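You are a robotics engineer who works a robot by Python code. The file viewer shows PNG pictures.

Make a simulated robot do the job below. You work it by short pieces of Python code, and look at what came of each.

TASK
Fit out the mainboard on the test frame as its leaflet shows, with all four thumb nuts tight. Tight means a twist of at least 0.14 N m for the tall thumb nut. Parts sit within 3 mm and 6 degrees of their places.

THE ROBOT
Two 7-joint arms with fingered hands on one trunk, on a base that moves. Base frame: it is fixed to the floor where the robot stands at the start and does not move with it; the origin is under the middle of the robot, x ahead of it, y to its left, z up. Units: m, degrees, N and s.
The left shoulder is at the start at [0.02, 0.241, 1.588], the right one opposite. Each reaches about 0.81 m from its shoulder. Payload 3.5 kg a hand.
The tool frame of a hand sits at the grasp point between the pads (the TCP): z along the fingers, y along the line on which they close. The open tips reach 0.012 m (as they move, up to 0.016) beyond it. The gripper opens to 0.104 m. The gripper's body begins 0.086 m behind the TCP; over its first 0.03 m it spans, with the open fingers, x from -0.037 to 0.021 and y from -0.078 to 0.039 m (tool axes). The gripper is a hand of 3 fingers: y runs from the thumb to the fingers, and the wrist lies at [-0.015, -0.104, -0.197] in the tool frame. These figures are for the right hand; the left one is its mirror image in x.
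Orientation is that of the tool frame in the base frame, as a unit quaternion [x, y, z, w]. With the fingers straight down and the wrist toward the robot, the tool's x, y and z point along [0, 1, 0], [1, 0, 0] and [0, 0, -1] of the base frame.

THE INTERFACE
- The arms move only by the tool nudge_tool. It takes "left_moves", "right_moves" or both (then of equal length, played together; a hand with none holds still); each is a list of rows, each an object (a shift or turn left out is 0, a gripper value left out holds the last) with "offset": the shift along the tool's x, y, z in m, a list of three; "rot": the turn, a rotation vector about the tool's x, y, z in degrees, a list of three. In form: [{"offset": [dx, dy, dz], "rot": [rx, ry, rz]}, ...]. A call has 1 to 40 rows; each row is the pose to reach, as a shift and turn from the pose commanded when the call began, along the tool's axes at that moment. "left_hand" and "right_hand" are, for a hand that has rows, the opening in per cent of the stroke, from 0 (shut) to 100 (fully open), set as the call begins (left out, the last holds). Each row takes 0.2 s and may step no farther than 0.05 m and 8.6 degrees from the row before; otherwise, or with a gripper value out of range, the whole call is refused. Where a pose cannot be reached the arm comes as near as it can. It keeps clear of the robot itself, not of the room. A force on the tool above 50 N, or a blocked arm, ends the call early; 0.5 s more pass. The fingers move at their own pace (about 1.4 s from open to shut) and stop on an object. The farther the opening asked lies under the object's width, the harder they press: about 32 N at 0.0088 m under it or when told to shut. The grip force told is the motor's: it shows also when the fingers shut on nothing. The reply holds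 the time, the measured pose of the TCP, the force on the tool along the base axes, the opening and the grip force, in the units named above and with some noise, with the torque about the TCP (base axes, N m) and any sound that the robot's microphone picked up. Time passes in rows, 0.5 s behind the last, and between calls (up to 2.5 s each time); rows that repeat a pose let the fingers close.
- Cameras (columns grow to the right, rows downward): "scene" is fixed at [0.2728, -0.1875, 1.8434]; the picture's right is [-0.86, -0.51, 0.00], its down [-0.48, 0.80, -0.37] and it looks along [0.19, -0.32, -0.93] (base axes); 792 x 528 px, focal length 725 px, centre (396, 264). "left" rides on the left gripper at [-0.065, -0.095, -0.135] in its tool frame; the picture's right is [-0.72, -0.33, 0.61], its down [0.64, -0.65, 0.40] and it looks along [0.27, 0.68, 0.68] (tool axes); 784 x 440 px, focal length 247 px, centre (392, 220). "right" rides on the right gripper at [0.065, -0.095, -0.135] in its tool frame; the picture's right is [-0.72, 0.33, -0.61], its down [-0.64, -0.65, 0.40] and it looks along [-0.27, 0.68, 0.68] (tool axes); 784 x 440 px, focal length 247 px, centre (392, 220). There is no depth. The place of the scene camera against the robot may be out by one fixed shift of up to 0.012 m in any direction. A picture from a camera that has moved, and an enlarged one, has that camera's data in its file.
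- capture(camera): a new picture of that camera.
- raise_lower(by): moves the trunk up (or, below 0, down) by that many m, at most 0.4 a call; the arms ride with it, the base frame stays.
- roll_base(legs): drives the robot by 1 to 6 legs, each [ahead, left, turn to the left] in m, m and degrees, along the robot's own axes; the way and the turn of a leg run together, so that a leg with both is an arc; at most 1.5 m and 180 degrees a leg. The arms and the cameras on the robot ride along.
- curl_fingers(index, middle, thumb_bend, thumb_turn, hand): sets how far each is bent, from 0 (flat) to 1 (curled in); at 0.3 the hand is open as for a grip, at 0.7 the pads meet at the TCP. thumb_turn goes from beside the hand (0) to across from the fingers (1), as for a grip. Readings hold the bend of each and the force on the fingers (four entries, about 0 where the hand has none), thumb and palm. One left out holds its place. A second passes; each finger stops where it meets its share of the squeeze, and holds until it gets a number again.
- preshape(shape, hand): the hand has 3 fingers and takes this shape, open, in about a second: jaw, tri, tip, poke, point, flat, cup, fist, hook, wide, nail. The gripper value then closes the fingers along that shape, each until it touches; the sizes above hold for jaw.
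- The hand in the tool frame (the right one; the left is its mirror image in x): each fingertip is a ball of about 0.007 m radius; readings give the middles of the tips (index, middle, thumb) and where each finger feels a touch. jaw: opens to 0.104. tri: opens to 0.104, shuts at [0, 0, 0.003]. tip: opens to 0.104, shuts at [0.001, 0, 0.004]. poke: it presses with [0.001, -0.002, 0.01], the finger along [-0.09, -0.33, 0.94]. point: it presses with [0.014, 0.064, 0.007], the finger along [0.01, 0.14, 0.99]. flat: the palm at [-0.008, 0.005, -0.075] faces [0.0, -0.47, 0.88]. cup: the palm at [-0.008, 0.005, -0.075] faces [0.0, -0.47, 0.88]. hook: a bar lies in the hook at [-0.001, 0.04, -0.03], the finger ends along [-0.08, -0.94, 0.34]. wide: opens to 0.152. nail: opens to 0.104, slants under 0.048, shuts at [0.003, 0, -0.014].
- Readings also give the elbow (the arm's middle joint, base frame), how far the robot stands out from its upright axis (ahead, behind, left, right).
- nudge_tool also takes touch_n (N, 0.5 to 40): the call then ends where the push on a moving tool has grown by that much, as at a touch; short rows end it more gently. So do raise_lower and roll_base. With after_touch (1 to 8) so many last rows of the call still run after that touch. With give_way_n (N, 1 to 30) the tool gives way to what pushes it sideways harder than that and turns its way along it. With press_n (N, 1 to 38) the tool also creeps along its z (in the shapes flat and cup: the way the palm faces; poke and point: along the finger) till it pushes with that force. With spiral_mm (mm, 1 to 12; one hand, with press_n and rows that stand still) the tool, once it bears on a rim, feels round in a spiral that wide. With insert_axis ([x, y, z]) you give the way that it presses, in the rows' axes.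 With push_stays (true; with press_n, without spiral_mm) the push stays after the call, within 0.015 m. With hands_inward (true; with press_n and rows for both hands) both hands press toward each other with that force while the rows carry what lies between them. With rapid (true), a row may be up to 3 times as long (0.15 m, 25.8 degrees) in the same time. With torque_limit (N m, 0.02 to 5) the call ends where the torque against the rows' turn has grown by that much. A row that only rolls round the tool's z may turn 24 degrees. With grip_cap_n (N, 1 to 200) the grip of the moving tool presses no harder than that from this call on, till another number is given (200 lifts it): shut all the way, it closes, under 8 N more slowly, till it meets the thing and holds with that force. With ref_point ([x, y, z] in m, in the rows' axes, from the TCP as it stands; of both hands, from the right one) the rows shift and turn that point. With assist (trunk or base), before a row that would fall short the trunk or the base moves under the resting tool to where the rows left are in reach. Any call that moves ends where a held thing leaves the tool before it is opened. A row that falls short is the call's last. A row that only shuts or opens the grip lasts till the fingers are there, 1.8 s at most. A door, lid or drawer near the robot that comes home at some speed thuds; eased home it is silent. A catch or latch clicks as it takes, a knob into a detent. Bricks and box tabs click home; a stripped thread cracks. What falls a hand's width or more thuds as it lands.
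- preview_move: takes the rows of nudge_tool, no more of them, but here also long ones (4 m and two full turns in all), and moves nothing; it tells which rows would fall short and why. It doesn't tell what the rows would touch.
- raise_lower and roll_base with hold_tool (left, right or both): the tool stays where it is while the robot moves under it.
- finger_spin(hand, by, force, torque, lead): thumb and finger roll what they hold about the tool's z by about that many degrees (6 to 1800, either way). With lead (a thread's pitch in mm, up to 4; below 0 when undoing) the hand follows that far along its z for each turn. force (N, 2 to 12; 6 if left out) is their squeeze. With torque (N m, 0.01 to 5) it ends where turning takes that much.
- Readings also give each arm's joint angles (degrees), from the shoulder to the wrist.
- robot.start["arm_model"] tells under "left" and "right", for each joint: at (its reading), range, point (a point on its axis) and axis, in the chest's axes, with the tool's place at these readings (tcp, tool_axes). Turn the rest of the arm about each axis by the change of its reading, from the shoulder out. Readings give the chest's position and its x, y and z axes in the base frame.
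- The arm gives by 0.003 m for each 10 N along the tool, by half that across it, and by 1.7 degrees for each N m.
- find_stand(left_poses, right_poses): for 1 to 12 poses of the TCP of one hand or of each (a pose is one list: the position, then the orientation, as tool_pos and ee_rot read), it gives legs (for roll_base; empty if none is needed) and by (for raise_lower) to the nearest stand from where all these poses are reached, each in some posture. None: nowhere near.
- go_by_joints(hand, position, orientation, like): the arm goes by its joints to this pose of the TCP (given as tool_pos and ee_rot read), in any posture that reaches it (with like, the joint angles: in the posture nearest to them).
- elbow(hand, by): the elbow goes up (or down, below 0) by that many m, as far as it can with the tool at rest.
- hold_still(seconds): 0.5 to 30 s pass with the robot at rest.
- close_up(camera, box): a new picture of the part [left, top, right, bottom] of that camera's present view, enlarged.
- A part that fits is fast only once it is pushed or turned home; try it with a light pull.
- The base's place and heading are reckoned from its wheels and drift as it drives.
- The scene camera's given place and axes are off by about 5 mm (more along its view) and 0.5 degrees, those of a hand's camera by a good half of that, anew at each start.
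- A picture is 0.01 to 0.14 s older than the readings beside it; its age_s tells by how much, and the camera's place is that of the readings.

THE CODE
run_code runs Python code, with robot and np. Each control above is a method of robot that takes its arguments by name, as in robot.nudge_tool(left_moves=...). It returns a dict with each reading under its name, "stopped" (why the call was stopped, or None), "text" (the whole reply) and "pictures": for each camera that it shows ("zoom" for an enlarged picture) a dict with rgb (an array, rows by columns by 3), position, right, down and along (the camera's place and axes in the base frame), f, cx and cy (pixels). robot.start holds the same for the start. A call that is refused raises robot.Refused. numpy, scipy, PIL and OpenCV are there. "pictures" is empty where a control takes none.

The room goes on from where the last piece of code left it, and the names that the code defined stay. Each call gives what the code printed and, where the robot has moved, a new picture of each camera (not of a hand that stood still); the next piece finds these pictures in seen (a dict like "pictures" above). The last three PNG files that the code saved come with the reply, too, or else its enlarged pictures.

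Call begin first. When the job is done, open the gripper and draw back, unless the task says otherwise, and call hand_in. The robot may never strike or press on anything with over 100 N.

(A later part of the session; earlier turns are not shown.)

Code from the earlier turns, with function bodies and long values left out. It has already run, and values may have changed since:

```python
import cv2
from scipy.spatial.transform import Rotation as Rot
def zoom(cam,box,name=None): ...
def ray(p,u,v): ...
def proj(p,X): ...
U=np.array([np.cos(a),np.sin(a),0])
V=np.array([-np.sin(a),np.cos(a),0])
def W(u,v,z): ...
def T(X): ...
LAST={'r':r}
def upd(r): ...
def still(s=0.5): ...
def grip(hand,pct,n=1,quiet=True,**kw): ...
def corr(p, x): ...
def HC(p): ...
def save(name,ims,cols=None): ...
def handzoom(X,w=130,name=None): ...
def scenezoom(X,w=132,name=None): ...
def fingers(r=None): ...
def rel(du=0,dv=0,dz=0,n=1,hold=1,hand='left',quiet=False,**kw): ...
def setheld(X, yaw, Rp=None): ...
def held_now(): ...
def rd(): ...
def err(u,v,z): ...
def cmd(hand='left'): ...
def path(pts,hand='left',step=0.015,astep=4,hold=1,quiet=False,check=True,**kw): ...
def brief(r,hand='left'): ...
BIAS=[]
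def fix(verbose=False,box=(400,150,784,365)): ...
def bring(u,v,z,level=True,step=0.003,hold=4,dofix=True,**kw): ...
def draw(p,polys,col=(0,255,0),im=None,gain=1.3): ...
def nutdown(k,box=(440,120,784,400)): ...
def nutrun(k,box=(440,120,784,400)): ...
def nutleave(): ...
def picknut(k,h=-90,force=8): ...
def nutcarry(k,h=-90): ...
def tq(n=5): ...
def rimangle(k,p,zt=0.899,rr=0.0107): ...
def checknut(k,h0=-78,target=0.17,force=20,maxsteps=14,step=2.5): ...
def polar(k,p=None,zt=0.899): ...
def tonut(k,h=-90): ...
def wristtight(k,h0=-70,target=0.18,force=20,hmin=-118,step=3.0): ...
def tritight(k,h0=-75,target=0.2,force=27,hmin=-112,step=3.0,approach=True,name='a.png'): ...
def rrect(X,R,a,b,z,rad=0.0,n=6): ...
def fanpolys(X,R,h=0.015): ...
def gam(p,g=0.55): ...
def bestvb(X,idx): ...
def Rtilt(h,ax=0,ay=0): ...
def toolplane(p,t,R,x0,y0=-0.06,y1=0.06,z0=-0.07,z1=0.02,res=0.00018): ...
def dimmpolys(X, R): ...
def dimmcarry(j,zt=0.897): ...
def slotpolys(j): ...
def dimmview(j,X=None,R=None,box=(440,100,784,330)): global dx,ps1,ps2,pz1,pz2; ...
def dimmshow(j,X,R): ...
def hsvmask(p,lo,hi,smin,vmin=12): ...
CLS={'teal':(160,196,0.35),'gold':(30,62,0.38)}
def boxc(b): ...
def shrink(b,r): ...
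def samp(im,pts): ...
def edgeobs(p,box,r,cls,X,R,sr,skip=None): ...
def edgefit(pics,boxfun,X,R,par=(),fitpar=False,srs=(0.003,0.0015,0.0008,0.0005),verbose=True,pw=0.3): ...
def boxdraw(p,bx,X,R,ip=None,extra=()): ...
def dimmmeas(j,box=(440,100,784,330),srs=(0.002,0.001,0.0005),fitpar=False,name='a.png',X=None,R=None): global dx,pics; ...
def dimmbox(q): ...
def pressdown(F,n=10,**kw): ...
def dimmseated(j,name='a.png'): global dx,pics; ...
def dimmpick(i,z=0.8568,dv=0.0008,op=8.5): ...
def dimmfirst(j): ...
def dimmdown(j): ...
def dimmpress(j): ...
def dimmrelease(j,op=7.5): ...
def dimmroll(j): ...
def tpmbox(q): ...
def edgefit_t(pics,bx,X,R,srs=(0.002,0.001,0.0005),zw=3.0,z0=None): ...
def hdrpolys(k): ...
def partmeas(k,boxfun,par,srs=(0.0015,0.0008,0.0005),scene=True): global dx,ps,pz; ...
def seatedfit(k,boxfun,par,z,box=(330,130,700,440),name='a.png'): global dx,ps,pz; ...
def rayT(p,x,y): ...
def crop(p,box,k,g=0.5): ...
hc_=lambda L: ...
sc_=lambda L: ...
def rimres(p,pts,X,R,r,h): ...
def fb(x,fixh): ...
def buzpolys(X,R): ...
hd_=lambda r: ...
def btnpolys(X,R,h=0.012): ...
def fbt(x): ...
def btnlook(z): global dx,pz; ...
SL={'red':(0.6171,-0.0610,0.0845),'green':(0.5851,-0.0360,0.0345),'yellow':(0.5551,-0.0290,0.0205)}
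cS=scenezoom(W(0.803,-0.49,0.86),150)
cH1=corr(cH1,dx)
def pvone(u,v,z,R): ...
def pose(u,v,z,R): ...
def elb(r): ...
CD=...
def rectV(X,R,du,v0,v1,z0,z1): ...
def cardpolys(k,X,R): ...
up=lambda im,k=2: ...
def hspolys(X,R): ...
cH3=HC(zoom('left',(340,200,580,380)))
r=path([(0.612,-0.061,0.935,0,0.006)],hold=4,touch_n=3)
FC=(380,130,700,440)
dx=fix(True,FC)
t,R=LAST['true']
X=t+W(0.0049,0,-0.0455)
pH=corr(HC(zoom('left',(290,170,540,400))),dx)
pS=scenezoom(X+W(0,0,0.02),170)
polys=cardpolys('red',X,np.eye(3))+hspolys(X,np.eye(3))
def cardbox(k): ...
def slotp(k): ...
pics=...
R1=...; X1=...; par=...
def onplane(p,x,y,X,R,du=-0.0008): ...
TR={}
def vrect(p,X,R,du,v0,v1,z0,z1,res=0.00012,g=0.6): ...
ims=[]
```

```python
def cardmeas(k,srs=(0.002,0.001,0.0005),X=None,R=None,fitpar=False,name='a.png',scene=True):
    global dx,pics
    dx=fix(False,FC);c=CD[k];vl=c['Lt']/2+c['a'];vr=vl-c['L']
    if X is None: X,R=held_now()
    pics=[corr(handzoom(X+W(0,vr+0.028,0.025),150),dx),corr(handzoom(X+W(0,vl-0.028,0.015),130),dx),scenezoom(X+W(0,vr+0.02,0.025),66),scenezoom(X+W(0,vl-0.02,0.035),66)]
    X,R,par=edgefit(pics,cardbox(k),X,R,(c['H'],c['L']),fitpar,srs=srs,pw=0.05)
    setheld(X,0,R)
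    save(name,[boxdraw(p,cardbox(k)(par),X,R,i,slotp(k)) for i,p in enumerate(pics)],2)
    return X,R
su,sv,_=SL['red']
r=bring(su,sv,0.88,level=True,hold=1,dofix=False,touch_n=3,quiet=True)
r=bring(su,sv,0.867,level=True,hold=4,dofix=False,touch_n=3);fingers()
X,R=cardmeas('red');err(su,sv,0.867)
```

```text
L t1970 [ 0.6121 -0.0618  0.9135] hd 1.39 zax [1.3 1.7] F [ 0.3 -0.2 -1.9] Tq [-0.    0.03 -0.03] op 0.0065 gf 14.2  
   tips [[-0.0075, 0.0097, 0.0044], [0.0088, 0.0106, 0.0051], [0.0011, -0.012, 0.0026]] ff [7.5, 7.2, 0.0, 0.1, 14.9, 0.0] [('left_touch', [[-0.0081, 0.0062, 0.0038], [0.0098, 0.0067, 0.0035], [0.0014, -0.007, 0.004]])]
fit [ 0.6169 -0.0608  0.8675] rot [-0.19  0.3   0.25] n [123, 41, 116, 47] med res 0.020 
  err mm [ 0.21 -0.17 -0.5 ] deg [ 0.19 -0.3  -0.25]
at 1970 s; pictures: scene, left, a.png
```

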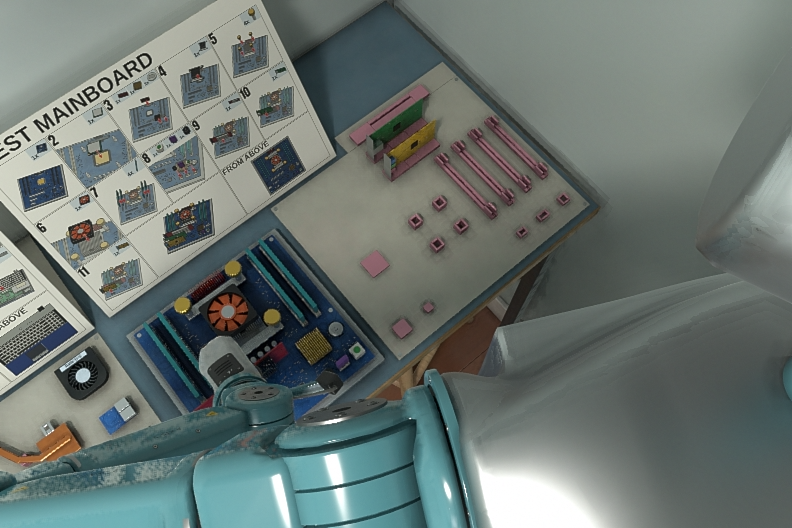

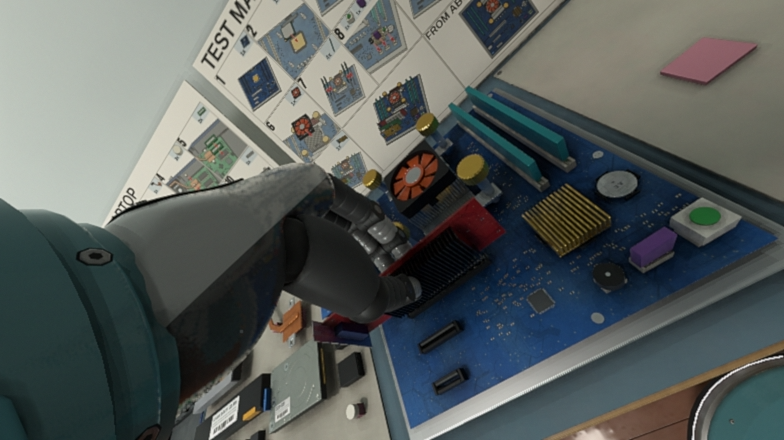

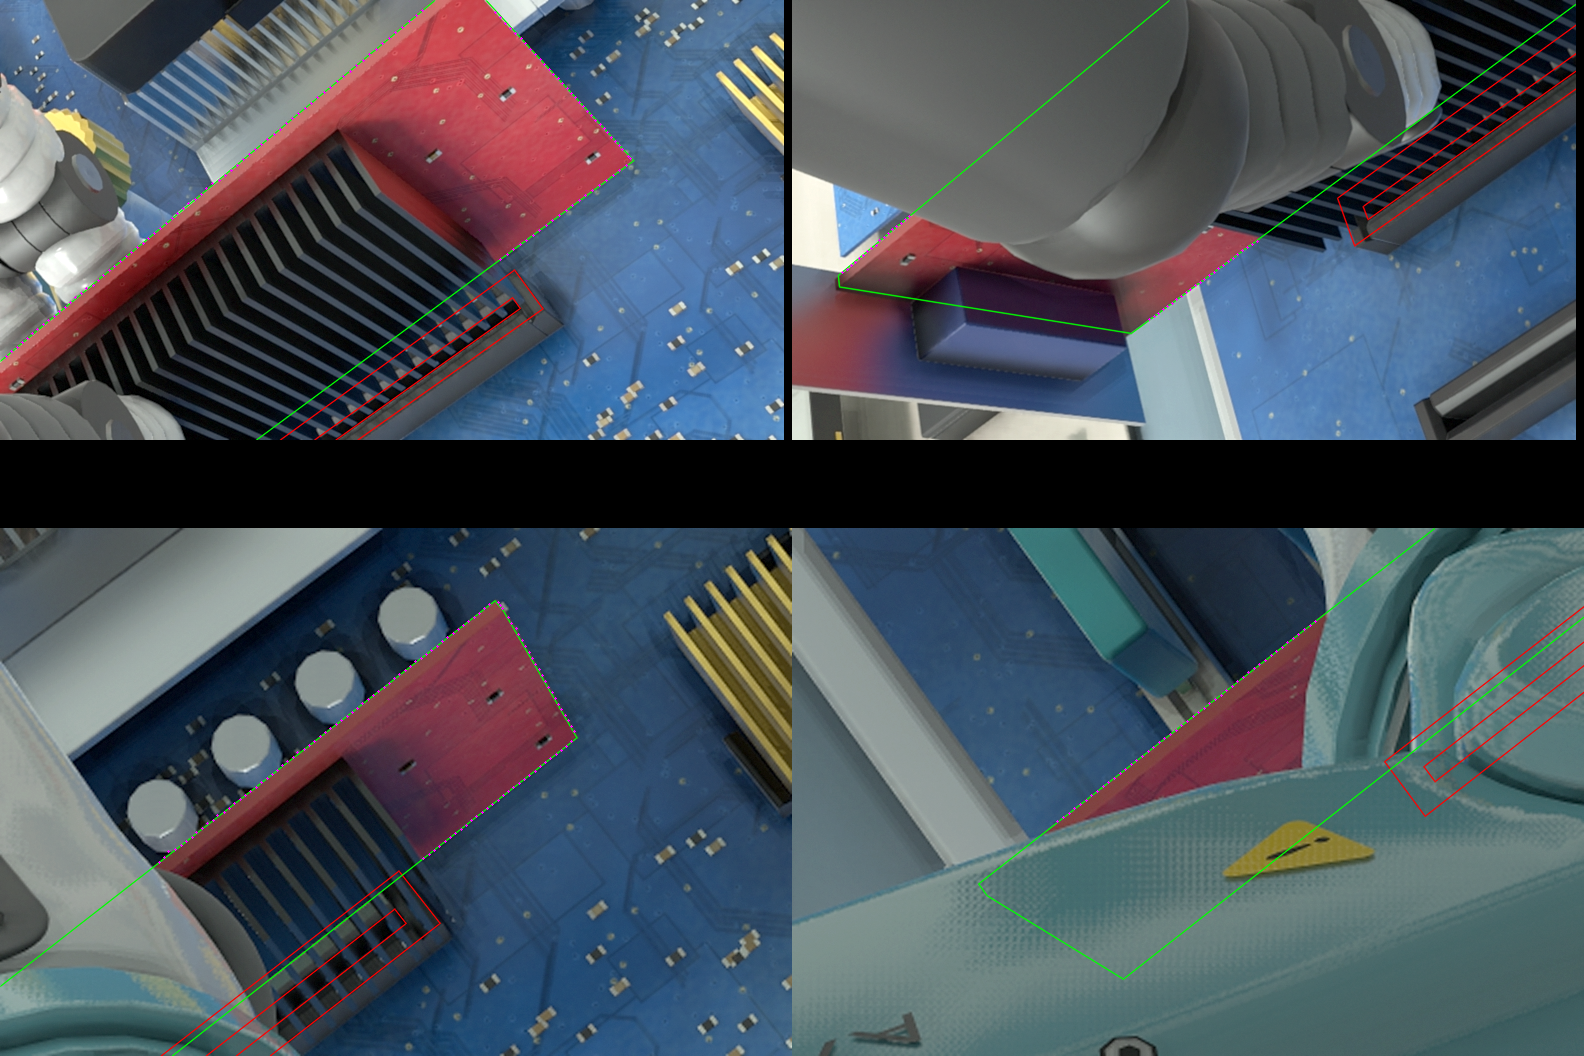

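```python
r=bring(su,sv,0.854,level=True,step=0.001,hold=2,dofix=False,touch_n=3.5)
r=still(0.5);brief(r);fingers()
X,R=cardmeas('red');err(su,sv,0.8535)
```

```text
L t1973 [ 0.6121 -0.0615  0.9039] hd 1.38 zax [1.6 2.3] F [ 1.  -0.7 -1.7] Tq [-0.04 -0.   -0.02] op 0.0061 gf 15.2 TOUCH stopped in row 13  
L t1973 [ 0.6121 -0.0615  0.9039] hd 1.38 zax [1.6 2.3] F [ 0.1 -0.9 -1.6] Tq [-0.05 -0.03 -0.01] op 0.0061 gf 15.0  
   tips [[-0.0075, 0.0097, 0.0044], [0.0081, 0.0107, 0.0037], [0.0, -0.0119, 0.0029]] ff [6.8, 7.8, 0.0, 0.0, 14.3, 0.1] [('left_touch', [[-0.0082, 0.0054, 0.004], [0.0073, 0.0051, 0.0041], [-0.0003, -0.0066, 0.0026]])]
fit [ 0.6175 -0.0612  0.8573] rot [-0.67 -1.37  1.02] n [126, 42, 107, 46] med res 0.018 
  err mm [-0.41  0.15 -3.79] deg [ 0.67  1.37 -1.02]
at 1973 s; pictures: scene, left, a.png
```

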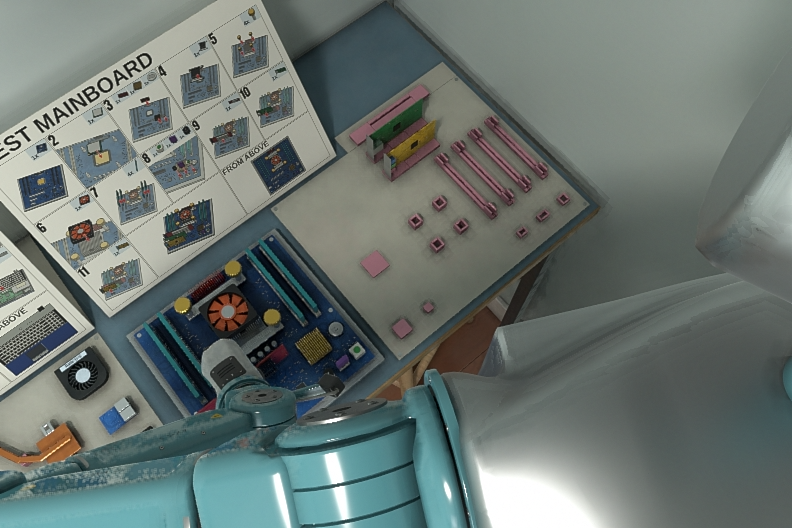

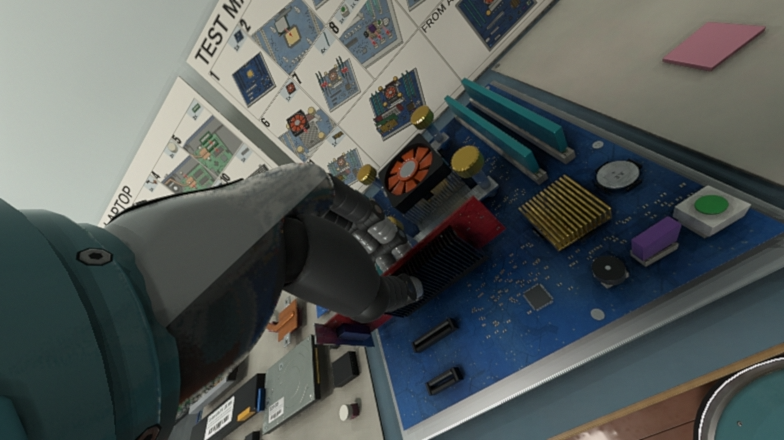

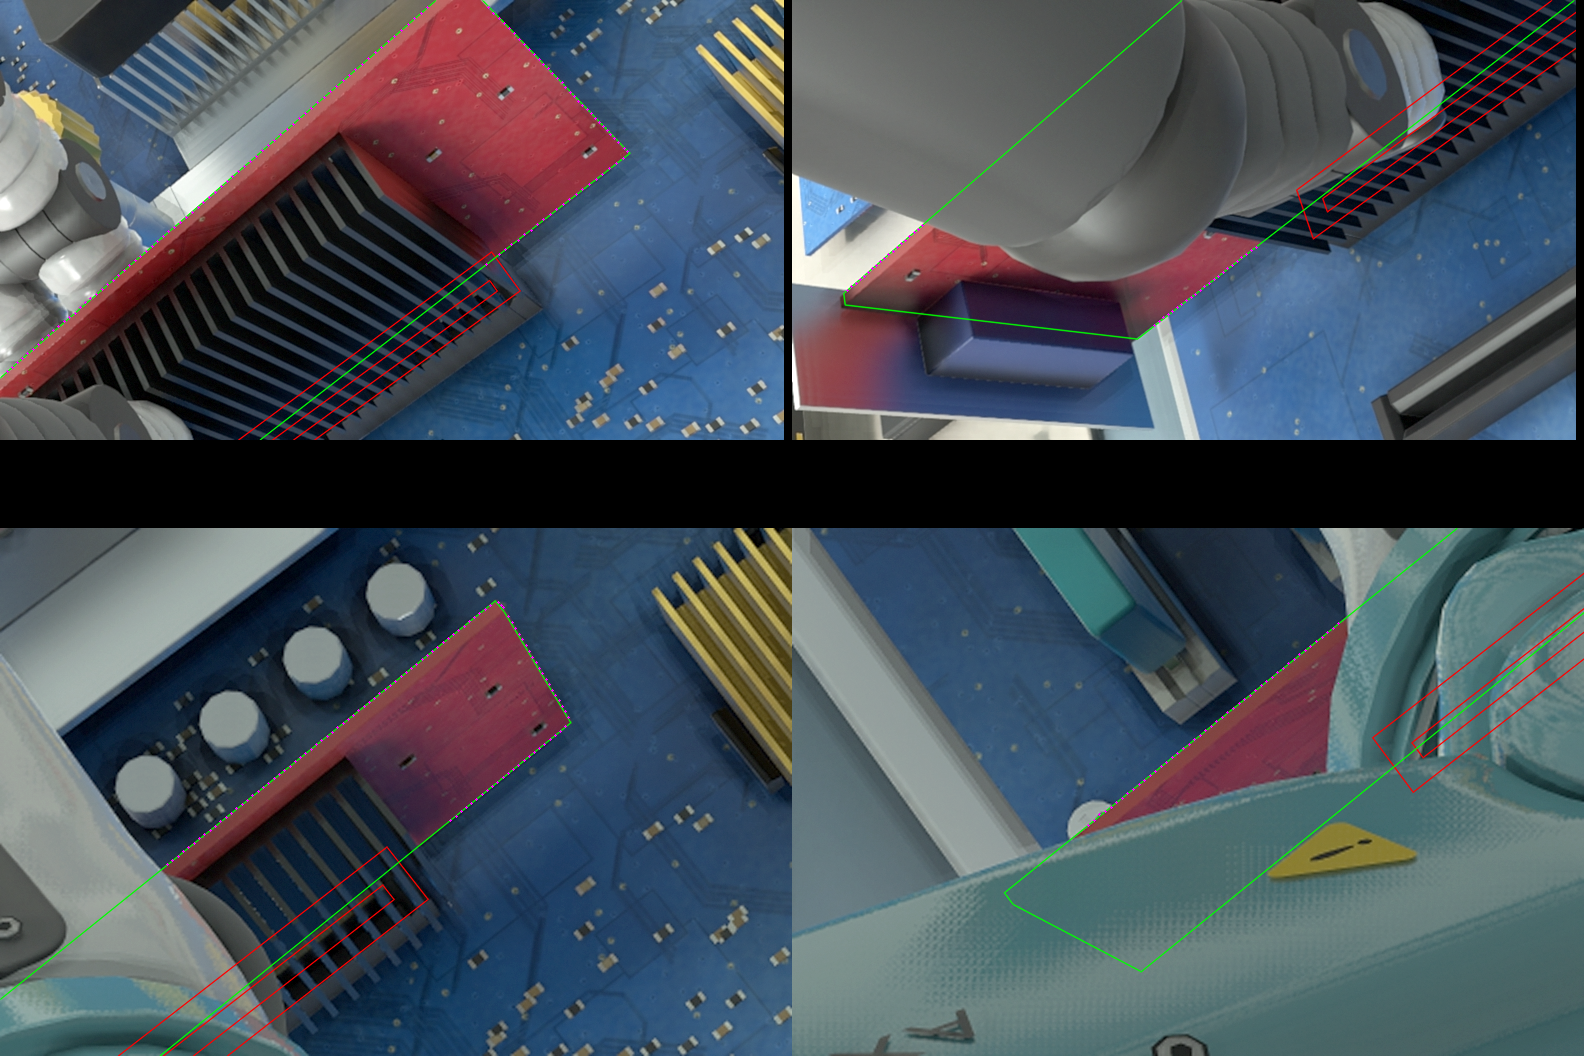

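```python
r=grip('left',0,3,grip_cap_n=22)
r=bring(su,sv,0.860,level=True,step=0.001,hold=4,dofix=False,touch_n=5);fingers()
X,R=cardmeas('red');e,ea=err(su,sv,0.860)
r=bring(su,sv,0.860,level=True,step=0.001,hold=4,dofix=False,touch_n=5);fingers()
X,R=cardmeas('red');e,ea=err(su,sv,0.860)
```

```text
L t1976 [ 0.6112 -0.0615  0.9068] hd 0.41 zax [0.7 2.7] F [-0.3 -0.  -0.5] Tq [-0.03 -0.    0.01] op 0.0057 gf 21.8  
   tips [[-0.0101, 0.0092, 0.0038], [0.0104, 0.0102, 0.0036], [0.0015, -0.0122, 0.0032]] ff [11.2, 10.5, 0.1, 0.1, 21.7, 0.1] [('left_touch', [[-0.0099, 0.0049, 0.0036], [0.0111, 0.0042, 0.0042], [0.0019, -0.0075, 0.0027]])]
fit [ 0.6173 -0.0595  0.8609] rot [ 1.04  0.15 -0.19] n [125, 42, 111, 36] med res 0.024 
  err mm [-0.15 -1.46 -0.92] deg [-1.04 -0.15  0.19]
L t1977 [ 0.613  -0.0623  0.9073] hd 0.41 zax [0.9 1.7] F [-0.3  0.2 -0.1] Tq [-0.03  0.02 -0.03] op 0.0057 gf 21.8  
   tips [[-0.0094, 0.0093, 0.0038], [0.0104, 0.0102, 0.0036], [0.0015, -0.0122, 0.0032]] ff [11.5, 10.2, 0.1, 0.0, 21.7, 0.0] [('left_touch', [[-0.0096, 0.0047, 0.0033], [0.0111, 0.0054, 0.0033], [0.001, -0.0074, 0.0035]])]
fit [ 0.6173 -0.0613  0.8602] rot [-0.4   0.1  -0.27] n [126, 43, 113, 39] med res 0.028 
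  err mm [-0.2   0.28 -0.17] deg [ 0.4  -0.1   0.27]
at 1977 s; pictures: scene, left, a.png
```

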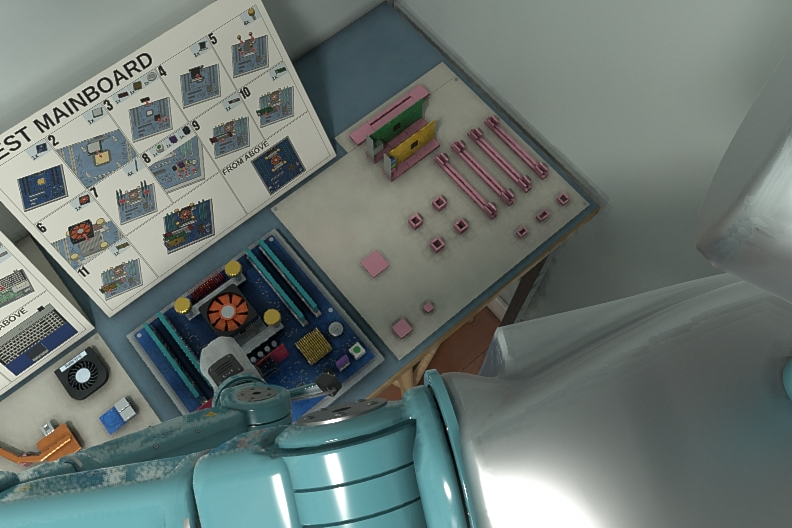

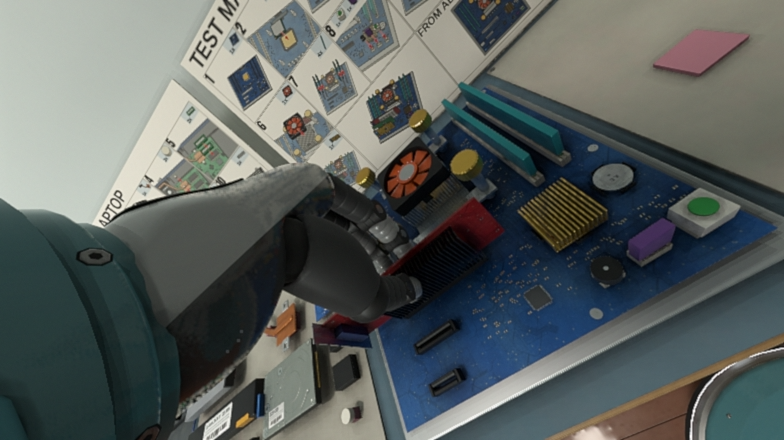

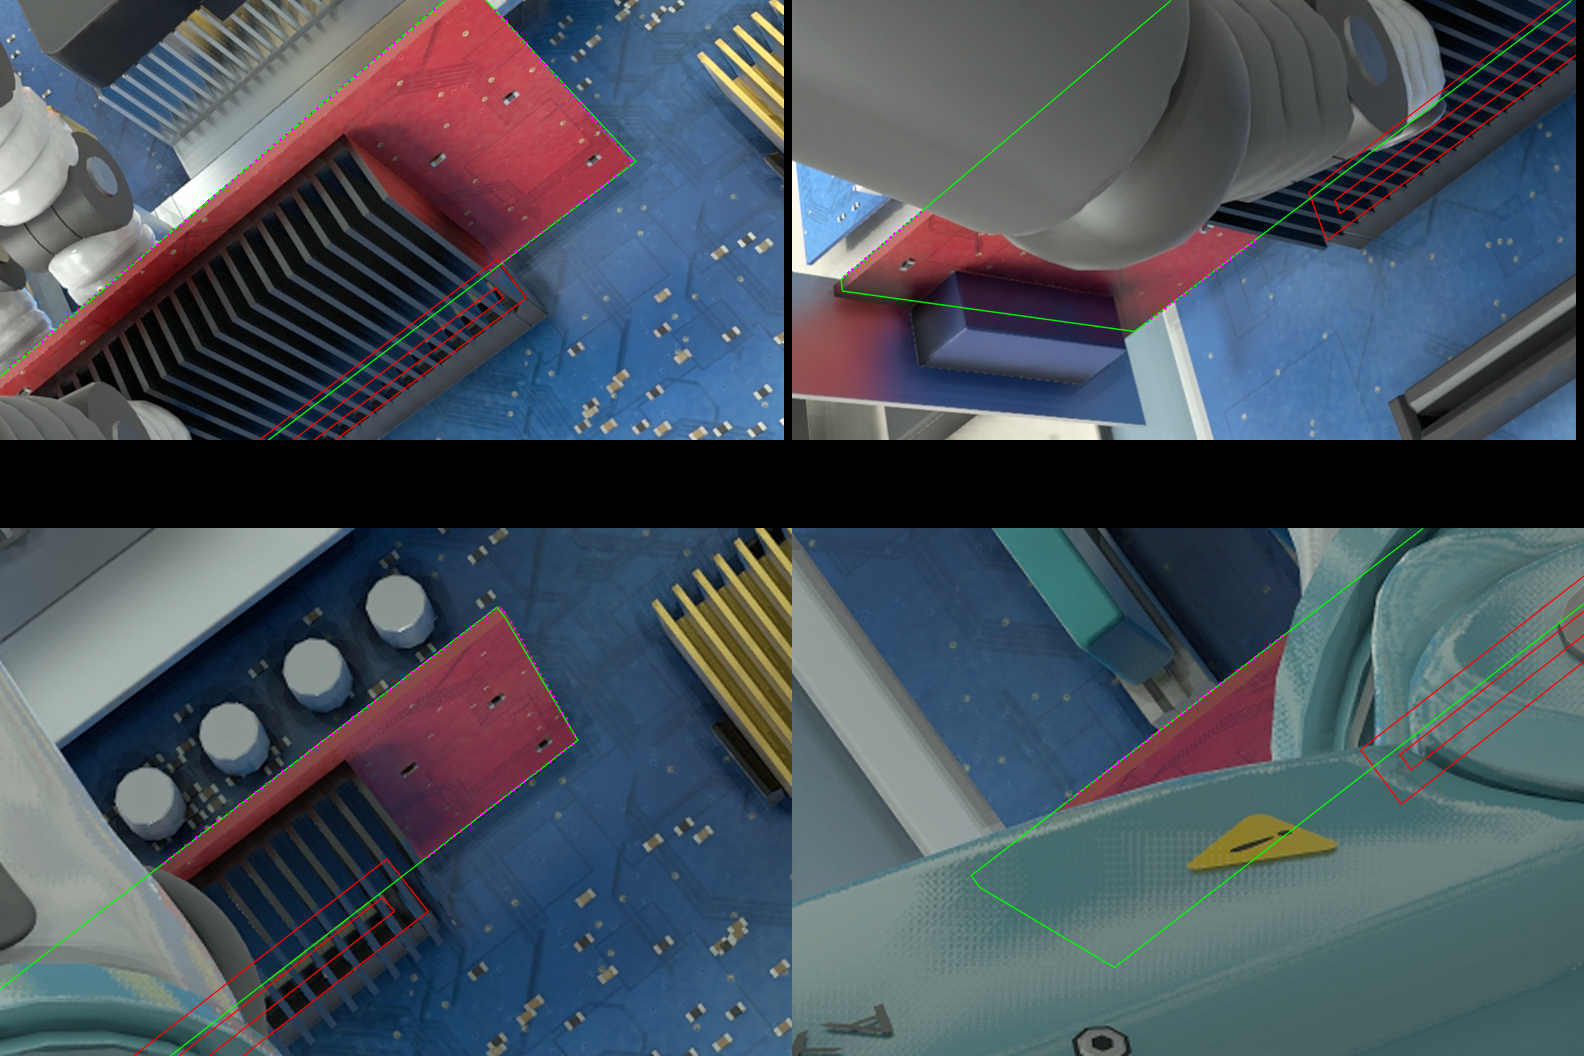

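```python
r=pressdown(5,8);print(hd_(r))
X,R=cardmeas('red',srs=(0.003,0.0015,0.0006));e,ea=err(su,sv,0.8535)
```

```text
L t1979 [ 0.6132 -0.0625  0.9036] hd 0.41 zax [0.9 1.7] F [-0.3 -0.3  3.8] Tq [ 0.01 -0.03  0.01] op 0.0056 gf 22.2  
   tips [[-0.0094, 0.0093, 0.0038], [0.0113, 0.0091, 0.0028], [0.0015, -0.0122, 0.0032]] ff [11.8, 10.9, 0.1, 0.0, 23.1, 0.0] [('left_touch', [[-0.0087, 0.0057, 0.0047], [0.0111, 0.0046, 0.0043], [0.0012, -0.0074, 0.0035]])]
[]
fit [ 0.6175 -0.0605  0.857 ] rot [ 1.06 -0.49  0.57] n [125, 45, 109, 38] med res 0.018 
  err mm [-0.44 -0.54 -3.54] deg [-1.06  0.49 -0.57]
at 1979 s; pictures: scene, left, a.png
```

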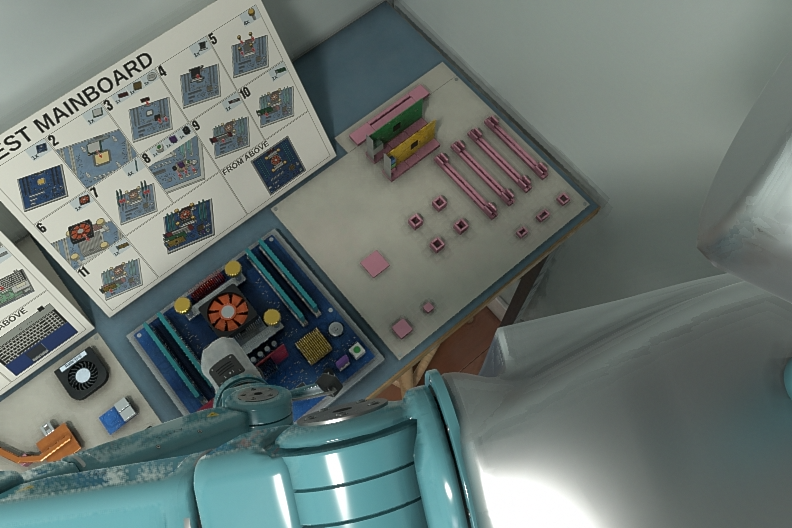

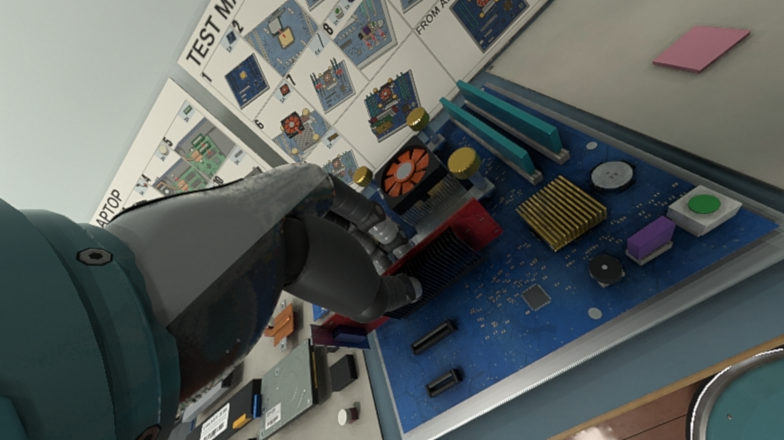

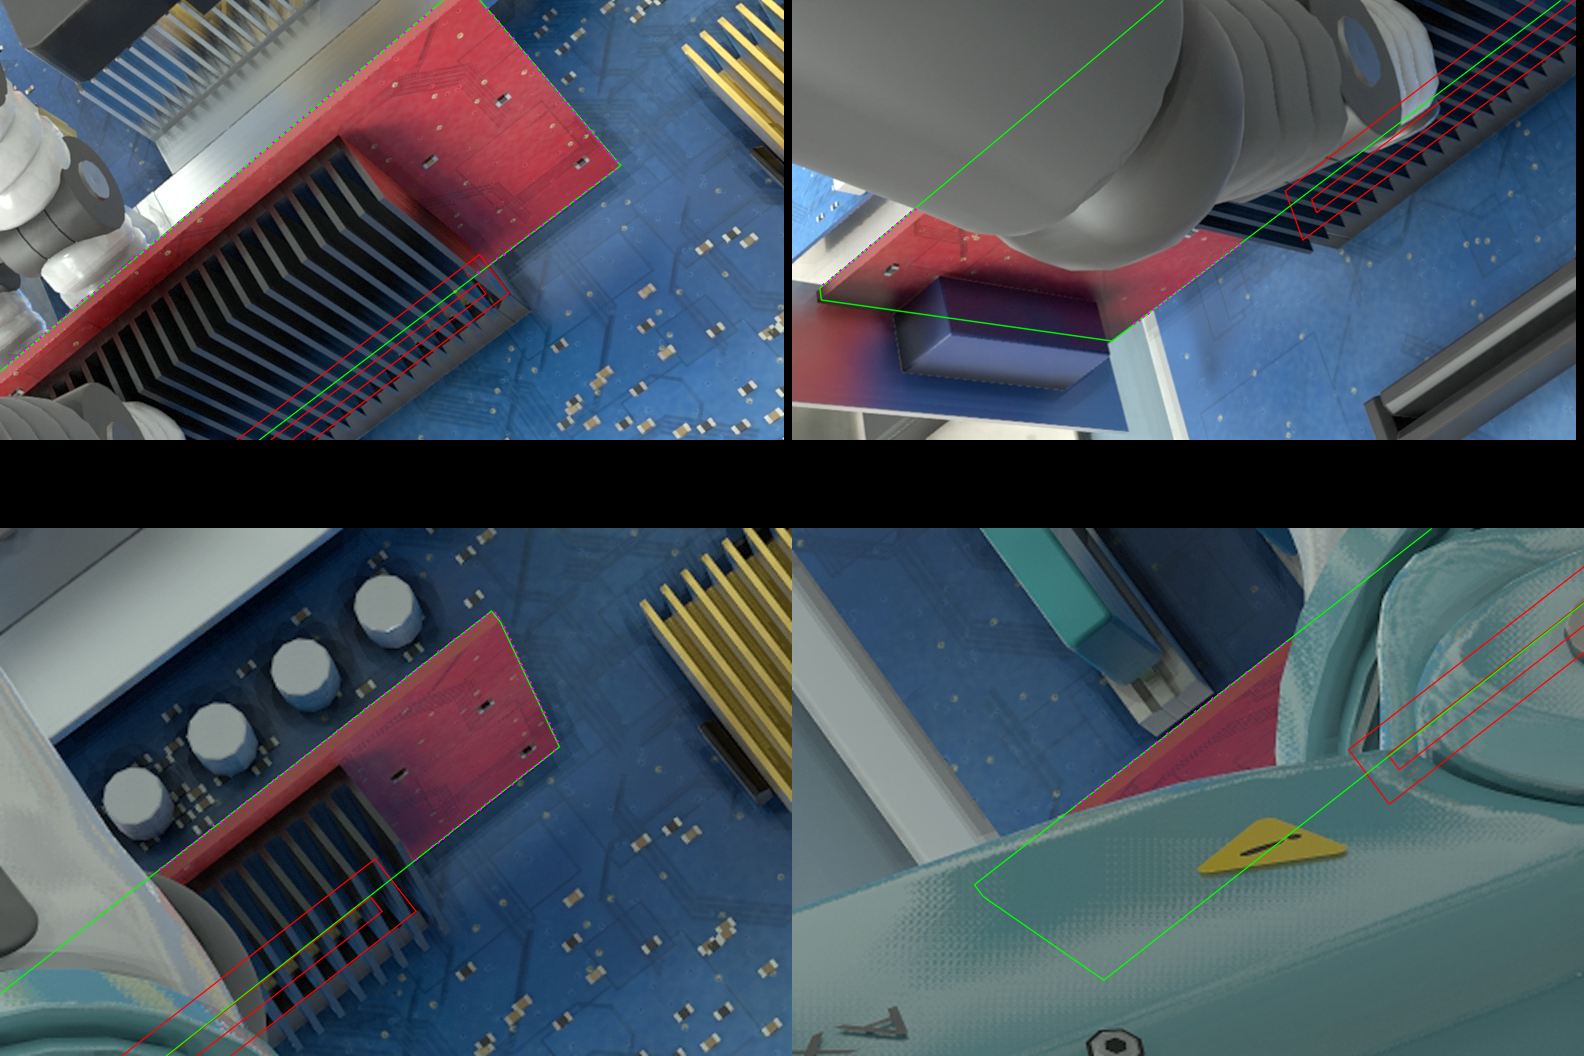

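```python
r=pressdown(11,8);print(hd_(r))
X,R=cardmeas('red',srs=(0.003,0.0015,0.0006));e,ea=err(su,sv,0.8535)
```

```text
L t1981 [ 0.6126 -0.0614  0.9007] hd 0.82 zax [1.3 1.8] F [-1.   0.4 10. ] Tq [0.02 0.01 0.06] op 0.0056 gf 21.8  
   tips [[-0.0088, 0.0093, 0.0031], [0.0075, 0.0097, 0.0036], [0.0018, -0.0132, 0.0028]] ff [12.1, 10.6, 0.1, 0.0, 23.5, 0.0] [('left_touch', [[-0.0084, 0.0057, 0.0029], [0.0079, 0.0055, 0.0036], [0.0009, -0.0075, 0.0031]])]
[]
fit [ 0.6175 -0.0605  0.8557] rot [ 1.23 -1.34 -0.48] n [128, 42, 108, 48] med res 0.016 
  err mm [-0.44 -0.51 -2.21] deg [-1.23  1.34  0.48]
at 1981 s; pictures: scene, a.png
```

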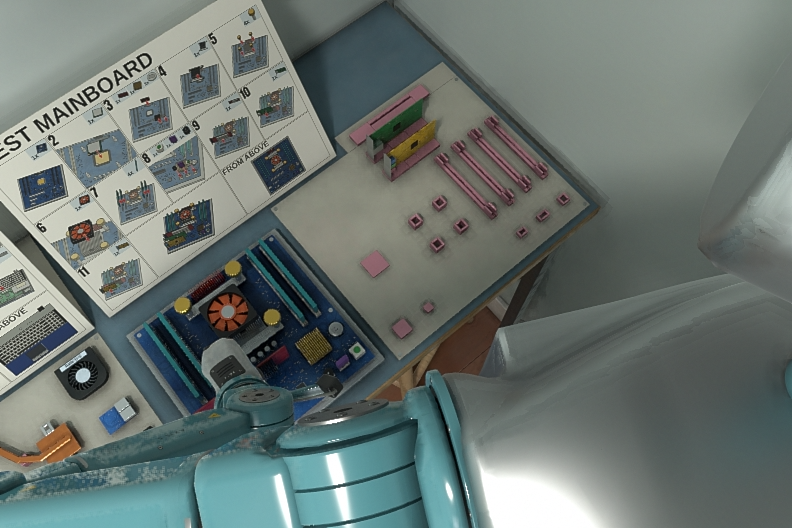

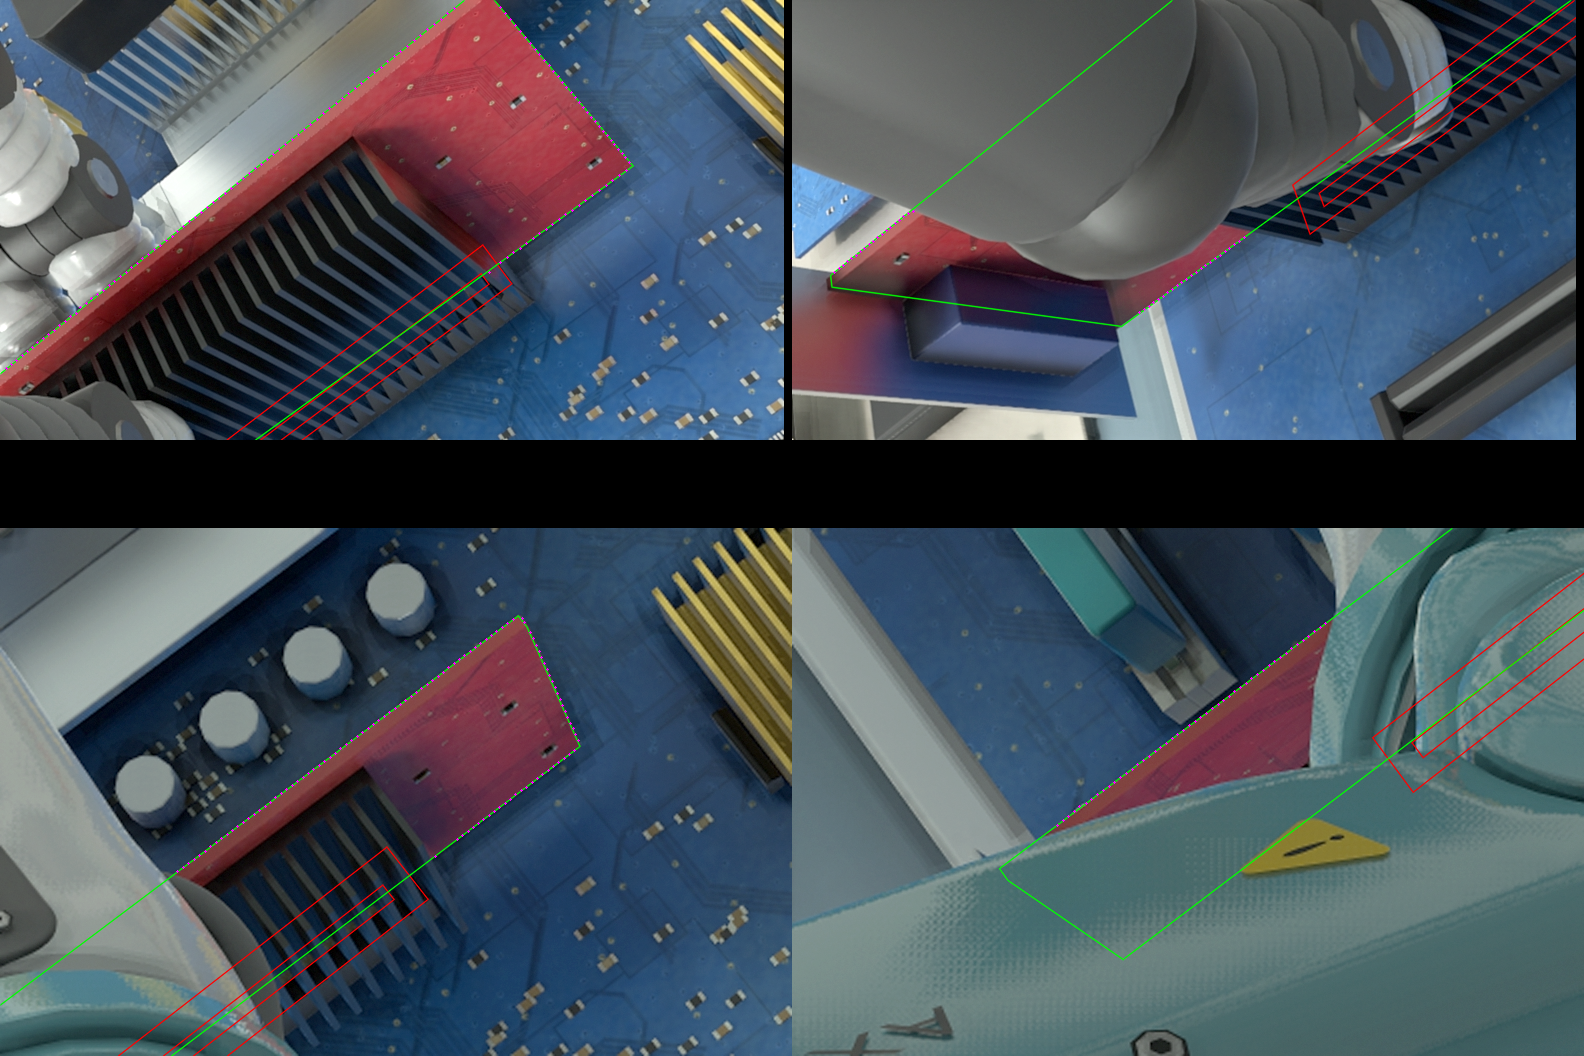

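```python
r=grip('left',0,2,grip_cap_n=26)
r=rel(0.001,0.0008,0,n=2,hold=1)
r=pressdown(17,9);print(hd_(r))
X,R=cardmeas('red',srs=(0.003,0.0015,0.0006));e,ea=err(su,sv,0.8535)
```

```text
L t1982 [ 0.6116 -0.0621  0.9015] hd 0.50 zax [1.1 1.9] F [-2.3  0.8  8.8] Tq [0.03 0.05 0.04] op 0.0055 gf 26.1  
L t1984 [ 0.612  -0.0634  0.8993] hd 0.57 zax [1.1 1.7] F [-2.6  0.3 14.8] Tq [ 0.07  0.   -0.01] op 0.0059 gf 25.9  
   tips [[-0.0079, 0.0091, 0.003], [0.0075, 0.0097, 0.0036], [0.0012, -0.0115, 0.003]] ff [13.6, 13.9, 0.0, 0.0, 29.9, 0.0] [('left_touch', [[-0.0078, 0.0045, 0.0037], [0.0084, 0.0053, 0.0039], [0.0006, -0.0083, 0.0031]])]
[]
fit [ 0.6177 -0.0607  0.8544] rot [ 2.19 -0.12 -0.47] n [128, 41, 110, 51] med res 0.020 
  err mm [-0.57 -0.27 -0.88] deg [-2.19  0.12  0.47]
at 1984 s; pictures: scene, a.png
```

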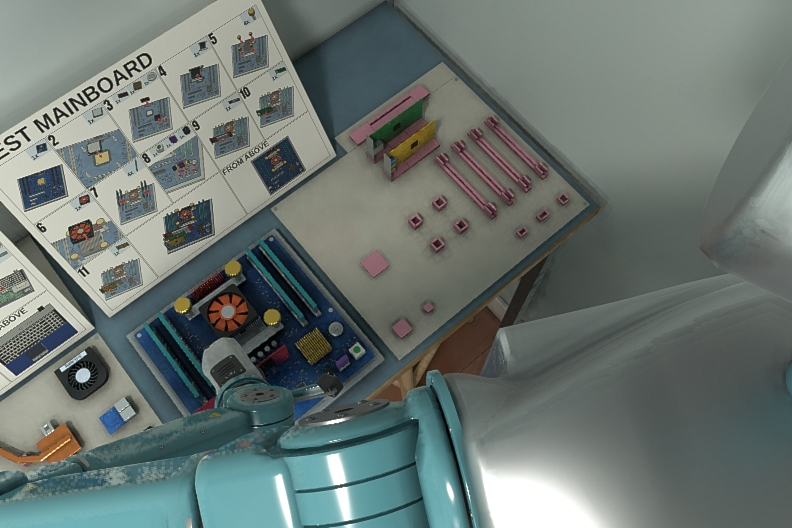

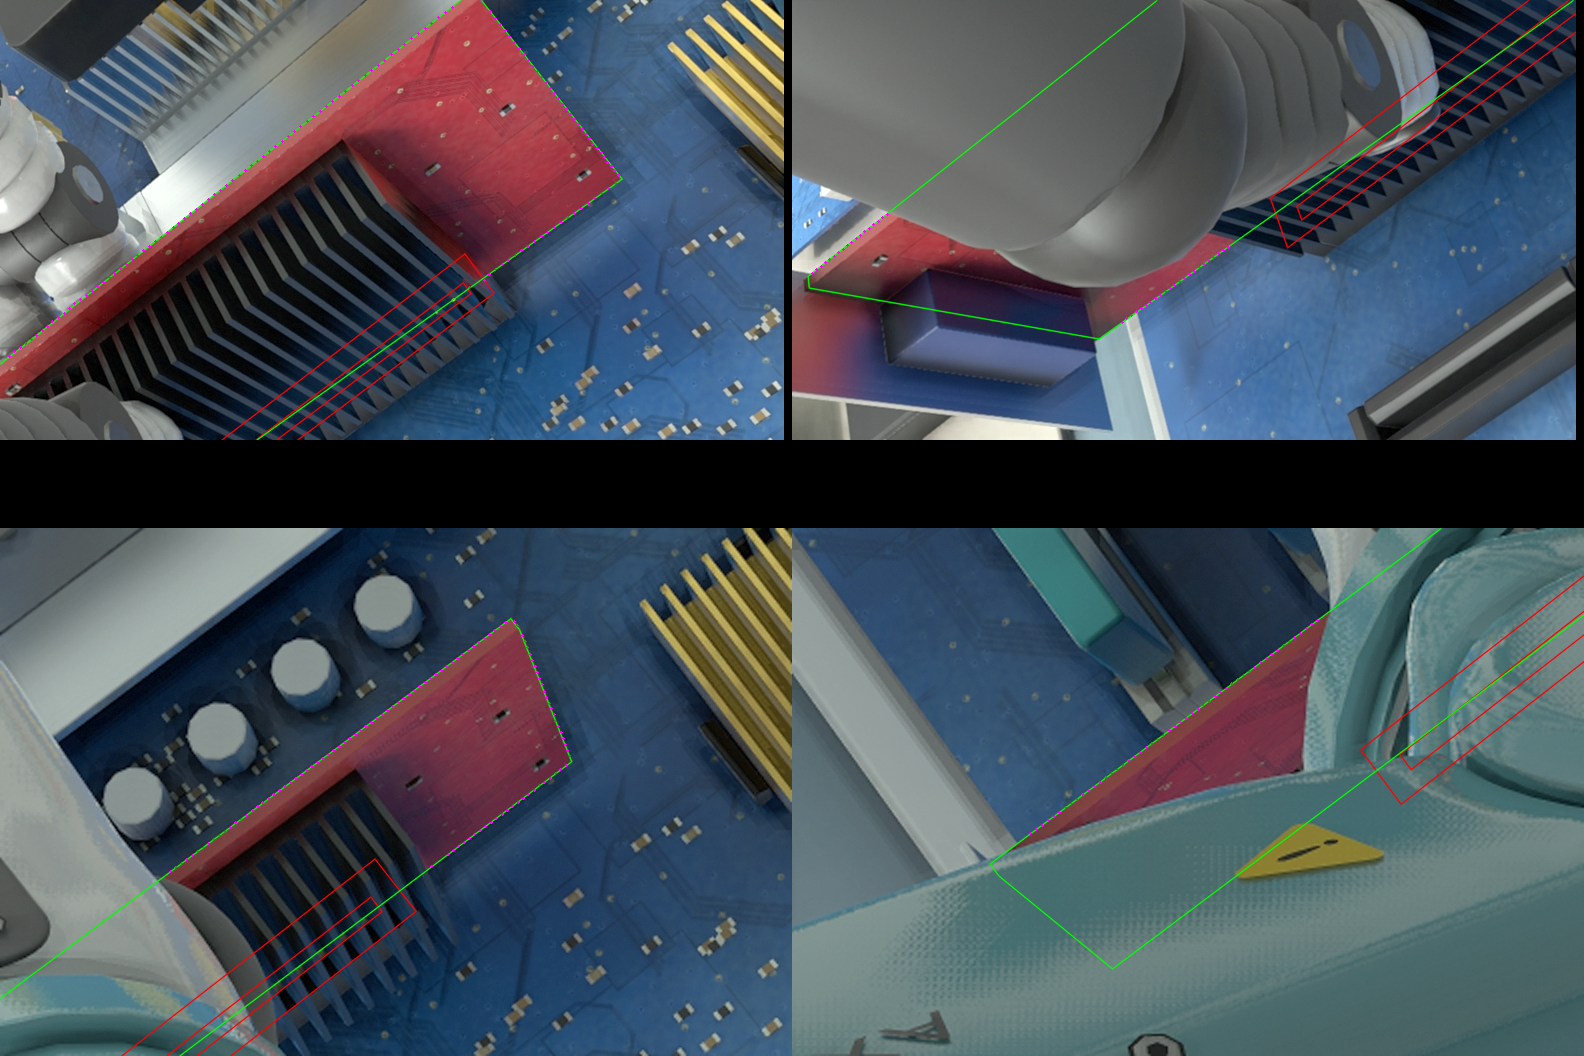

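```python
def rock(rv,about,n=3,hold=1,d=(0,0,0),**kw):
    p,R=cmd();Q=Rot.from_rotvec(np.radians(W(*rv)));A=W(*about);rows=[]
    for i in range(n):
        s=(i+1)/n;Qi=Rot.from_rotvec(Q.as_rotvec()*s)
        rows.append({'offset':[float(x) for x in R.T@(A+Qi.apply(p-A)-p+W(*d)*s)],'rot':[float(x) for x in R.T@Qi.as_rotvec(degrees=True)]})
    rows+=[rows[-1]]*hold
    r=upd(robot.nudge_tool(left_moves=rows,**kw));brief(r);return r
r=rock((-2.5,0,0),(su,-0.10,0.85),n=4,hold=2,d=(-0.0004,0,0),touch_n=12);fingers()
X,R=cardmeas('red',srs=(0.003,0.0015,0.0006));e,ea=err(su,sv,0.8535)
```

```text
L t1986 [ 0.6135 -0.0614  0.8958] hd 0.69 zax [ 1.2 -0.9] F [-1.6 -0.5 13.5] Tq [ 0.07 -0.01  0.01] op 0.006 gf 26.2  ['heard: snap']
   tips [[-0.0079, 0.0091, 0.003], [0.0075, 0.0097, 0.0036], [0.0012, -0.0115, 0.003]] ff [13.3, 14.2, 0.0, 0.0, 29.1, 0.1] [('left_touch', [[-0.008, 0.005, 0.0028], [0.0079, 0.0053, 0.0042], [0.0016, -0.0087, 0.0035]])]
fit [ 0.6176 -0.0609  0.8517] rot [-0.04 -0.61 -0.4 ] n [127, 43, 113, 47] med res 0.018 
  err mm [-0.51 -0.1   1.79] deg [0.04 0.61 0.4 ]
at 1986 s; pictures: scene, a.png
```

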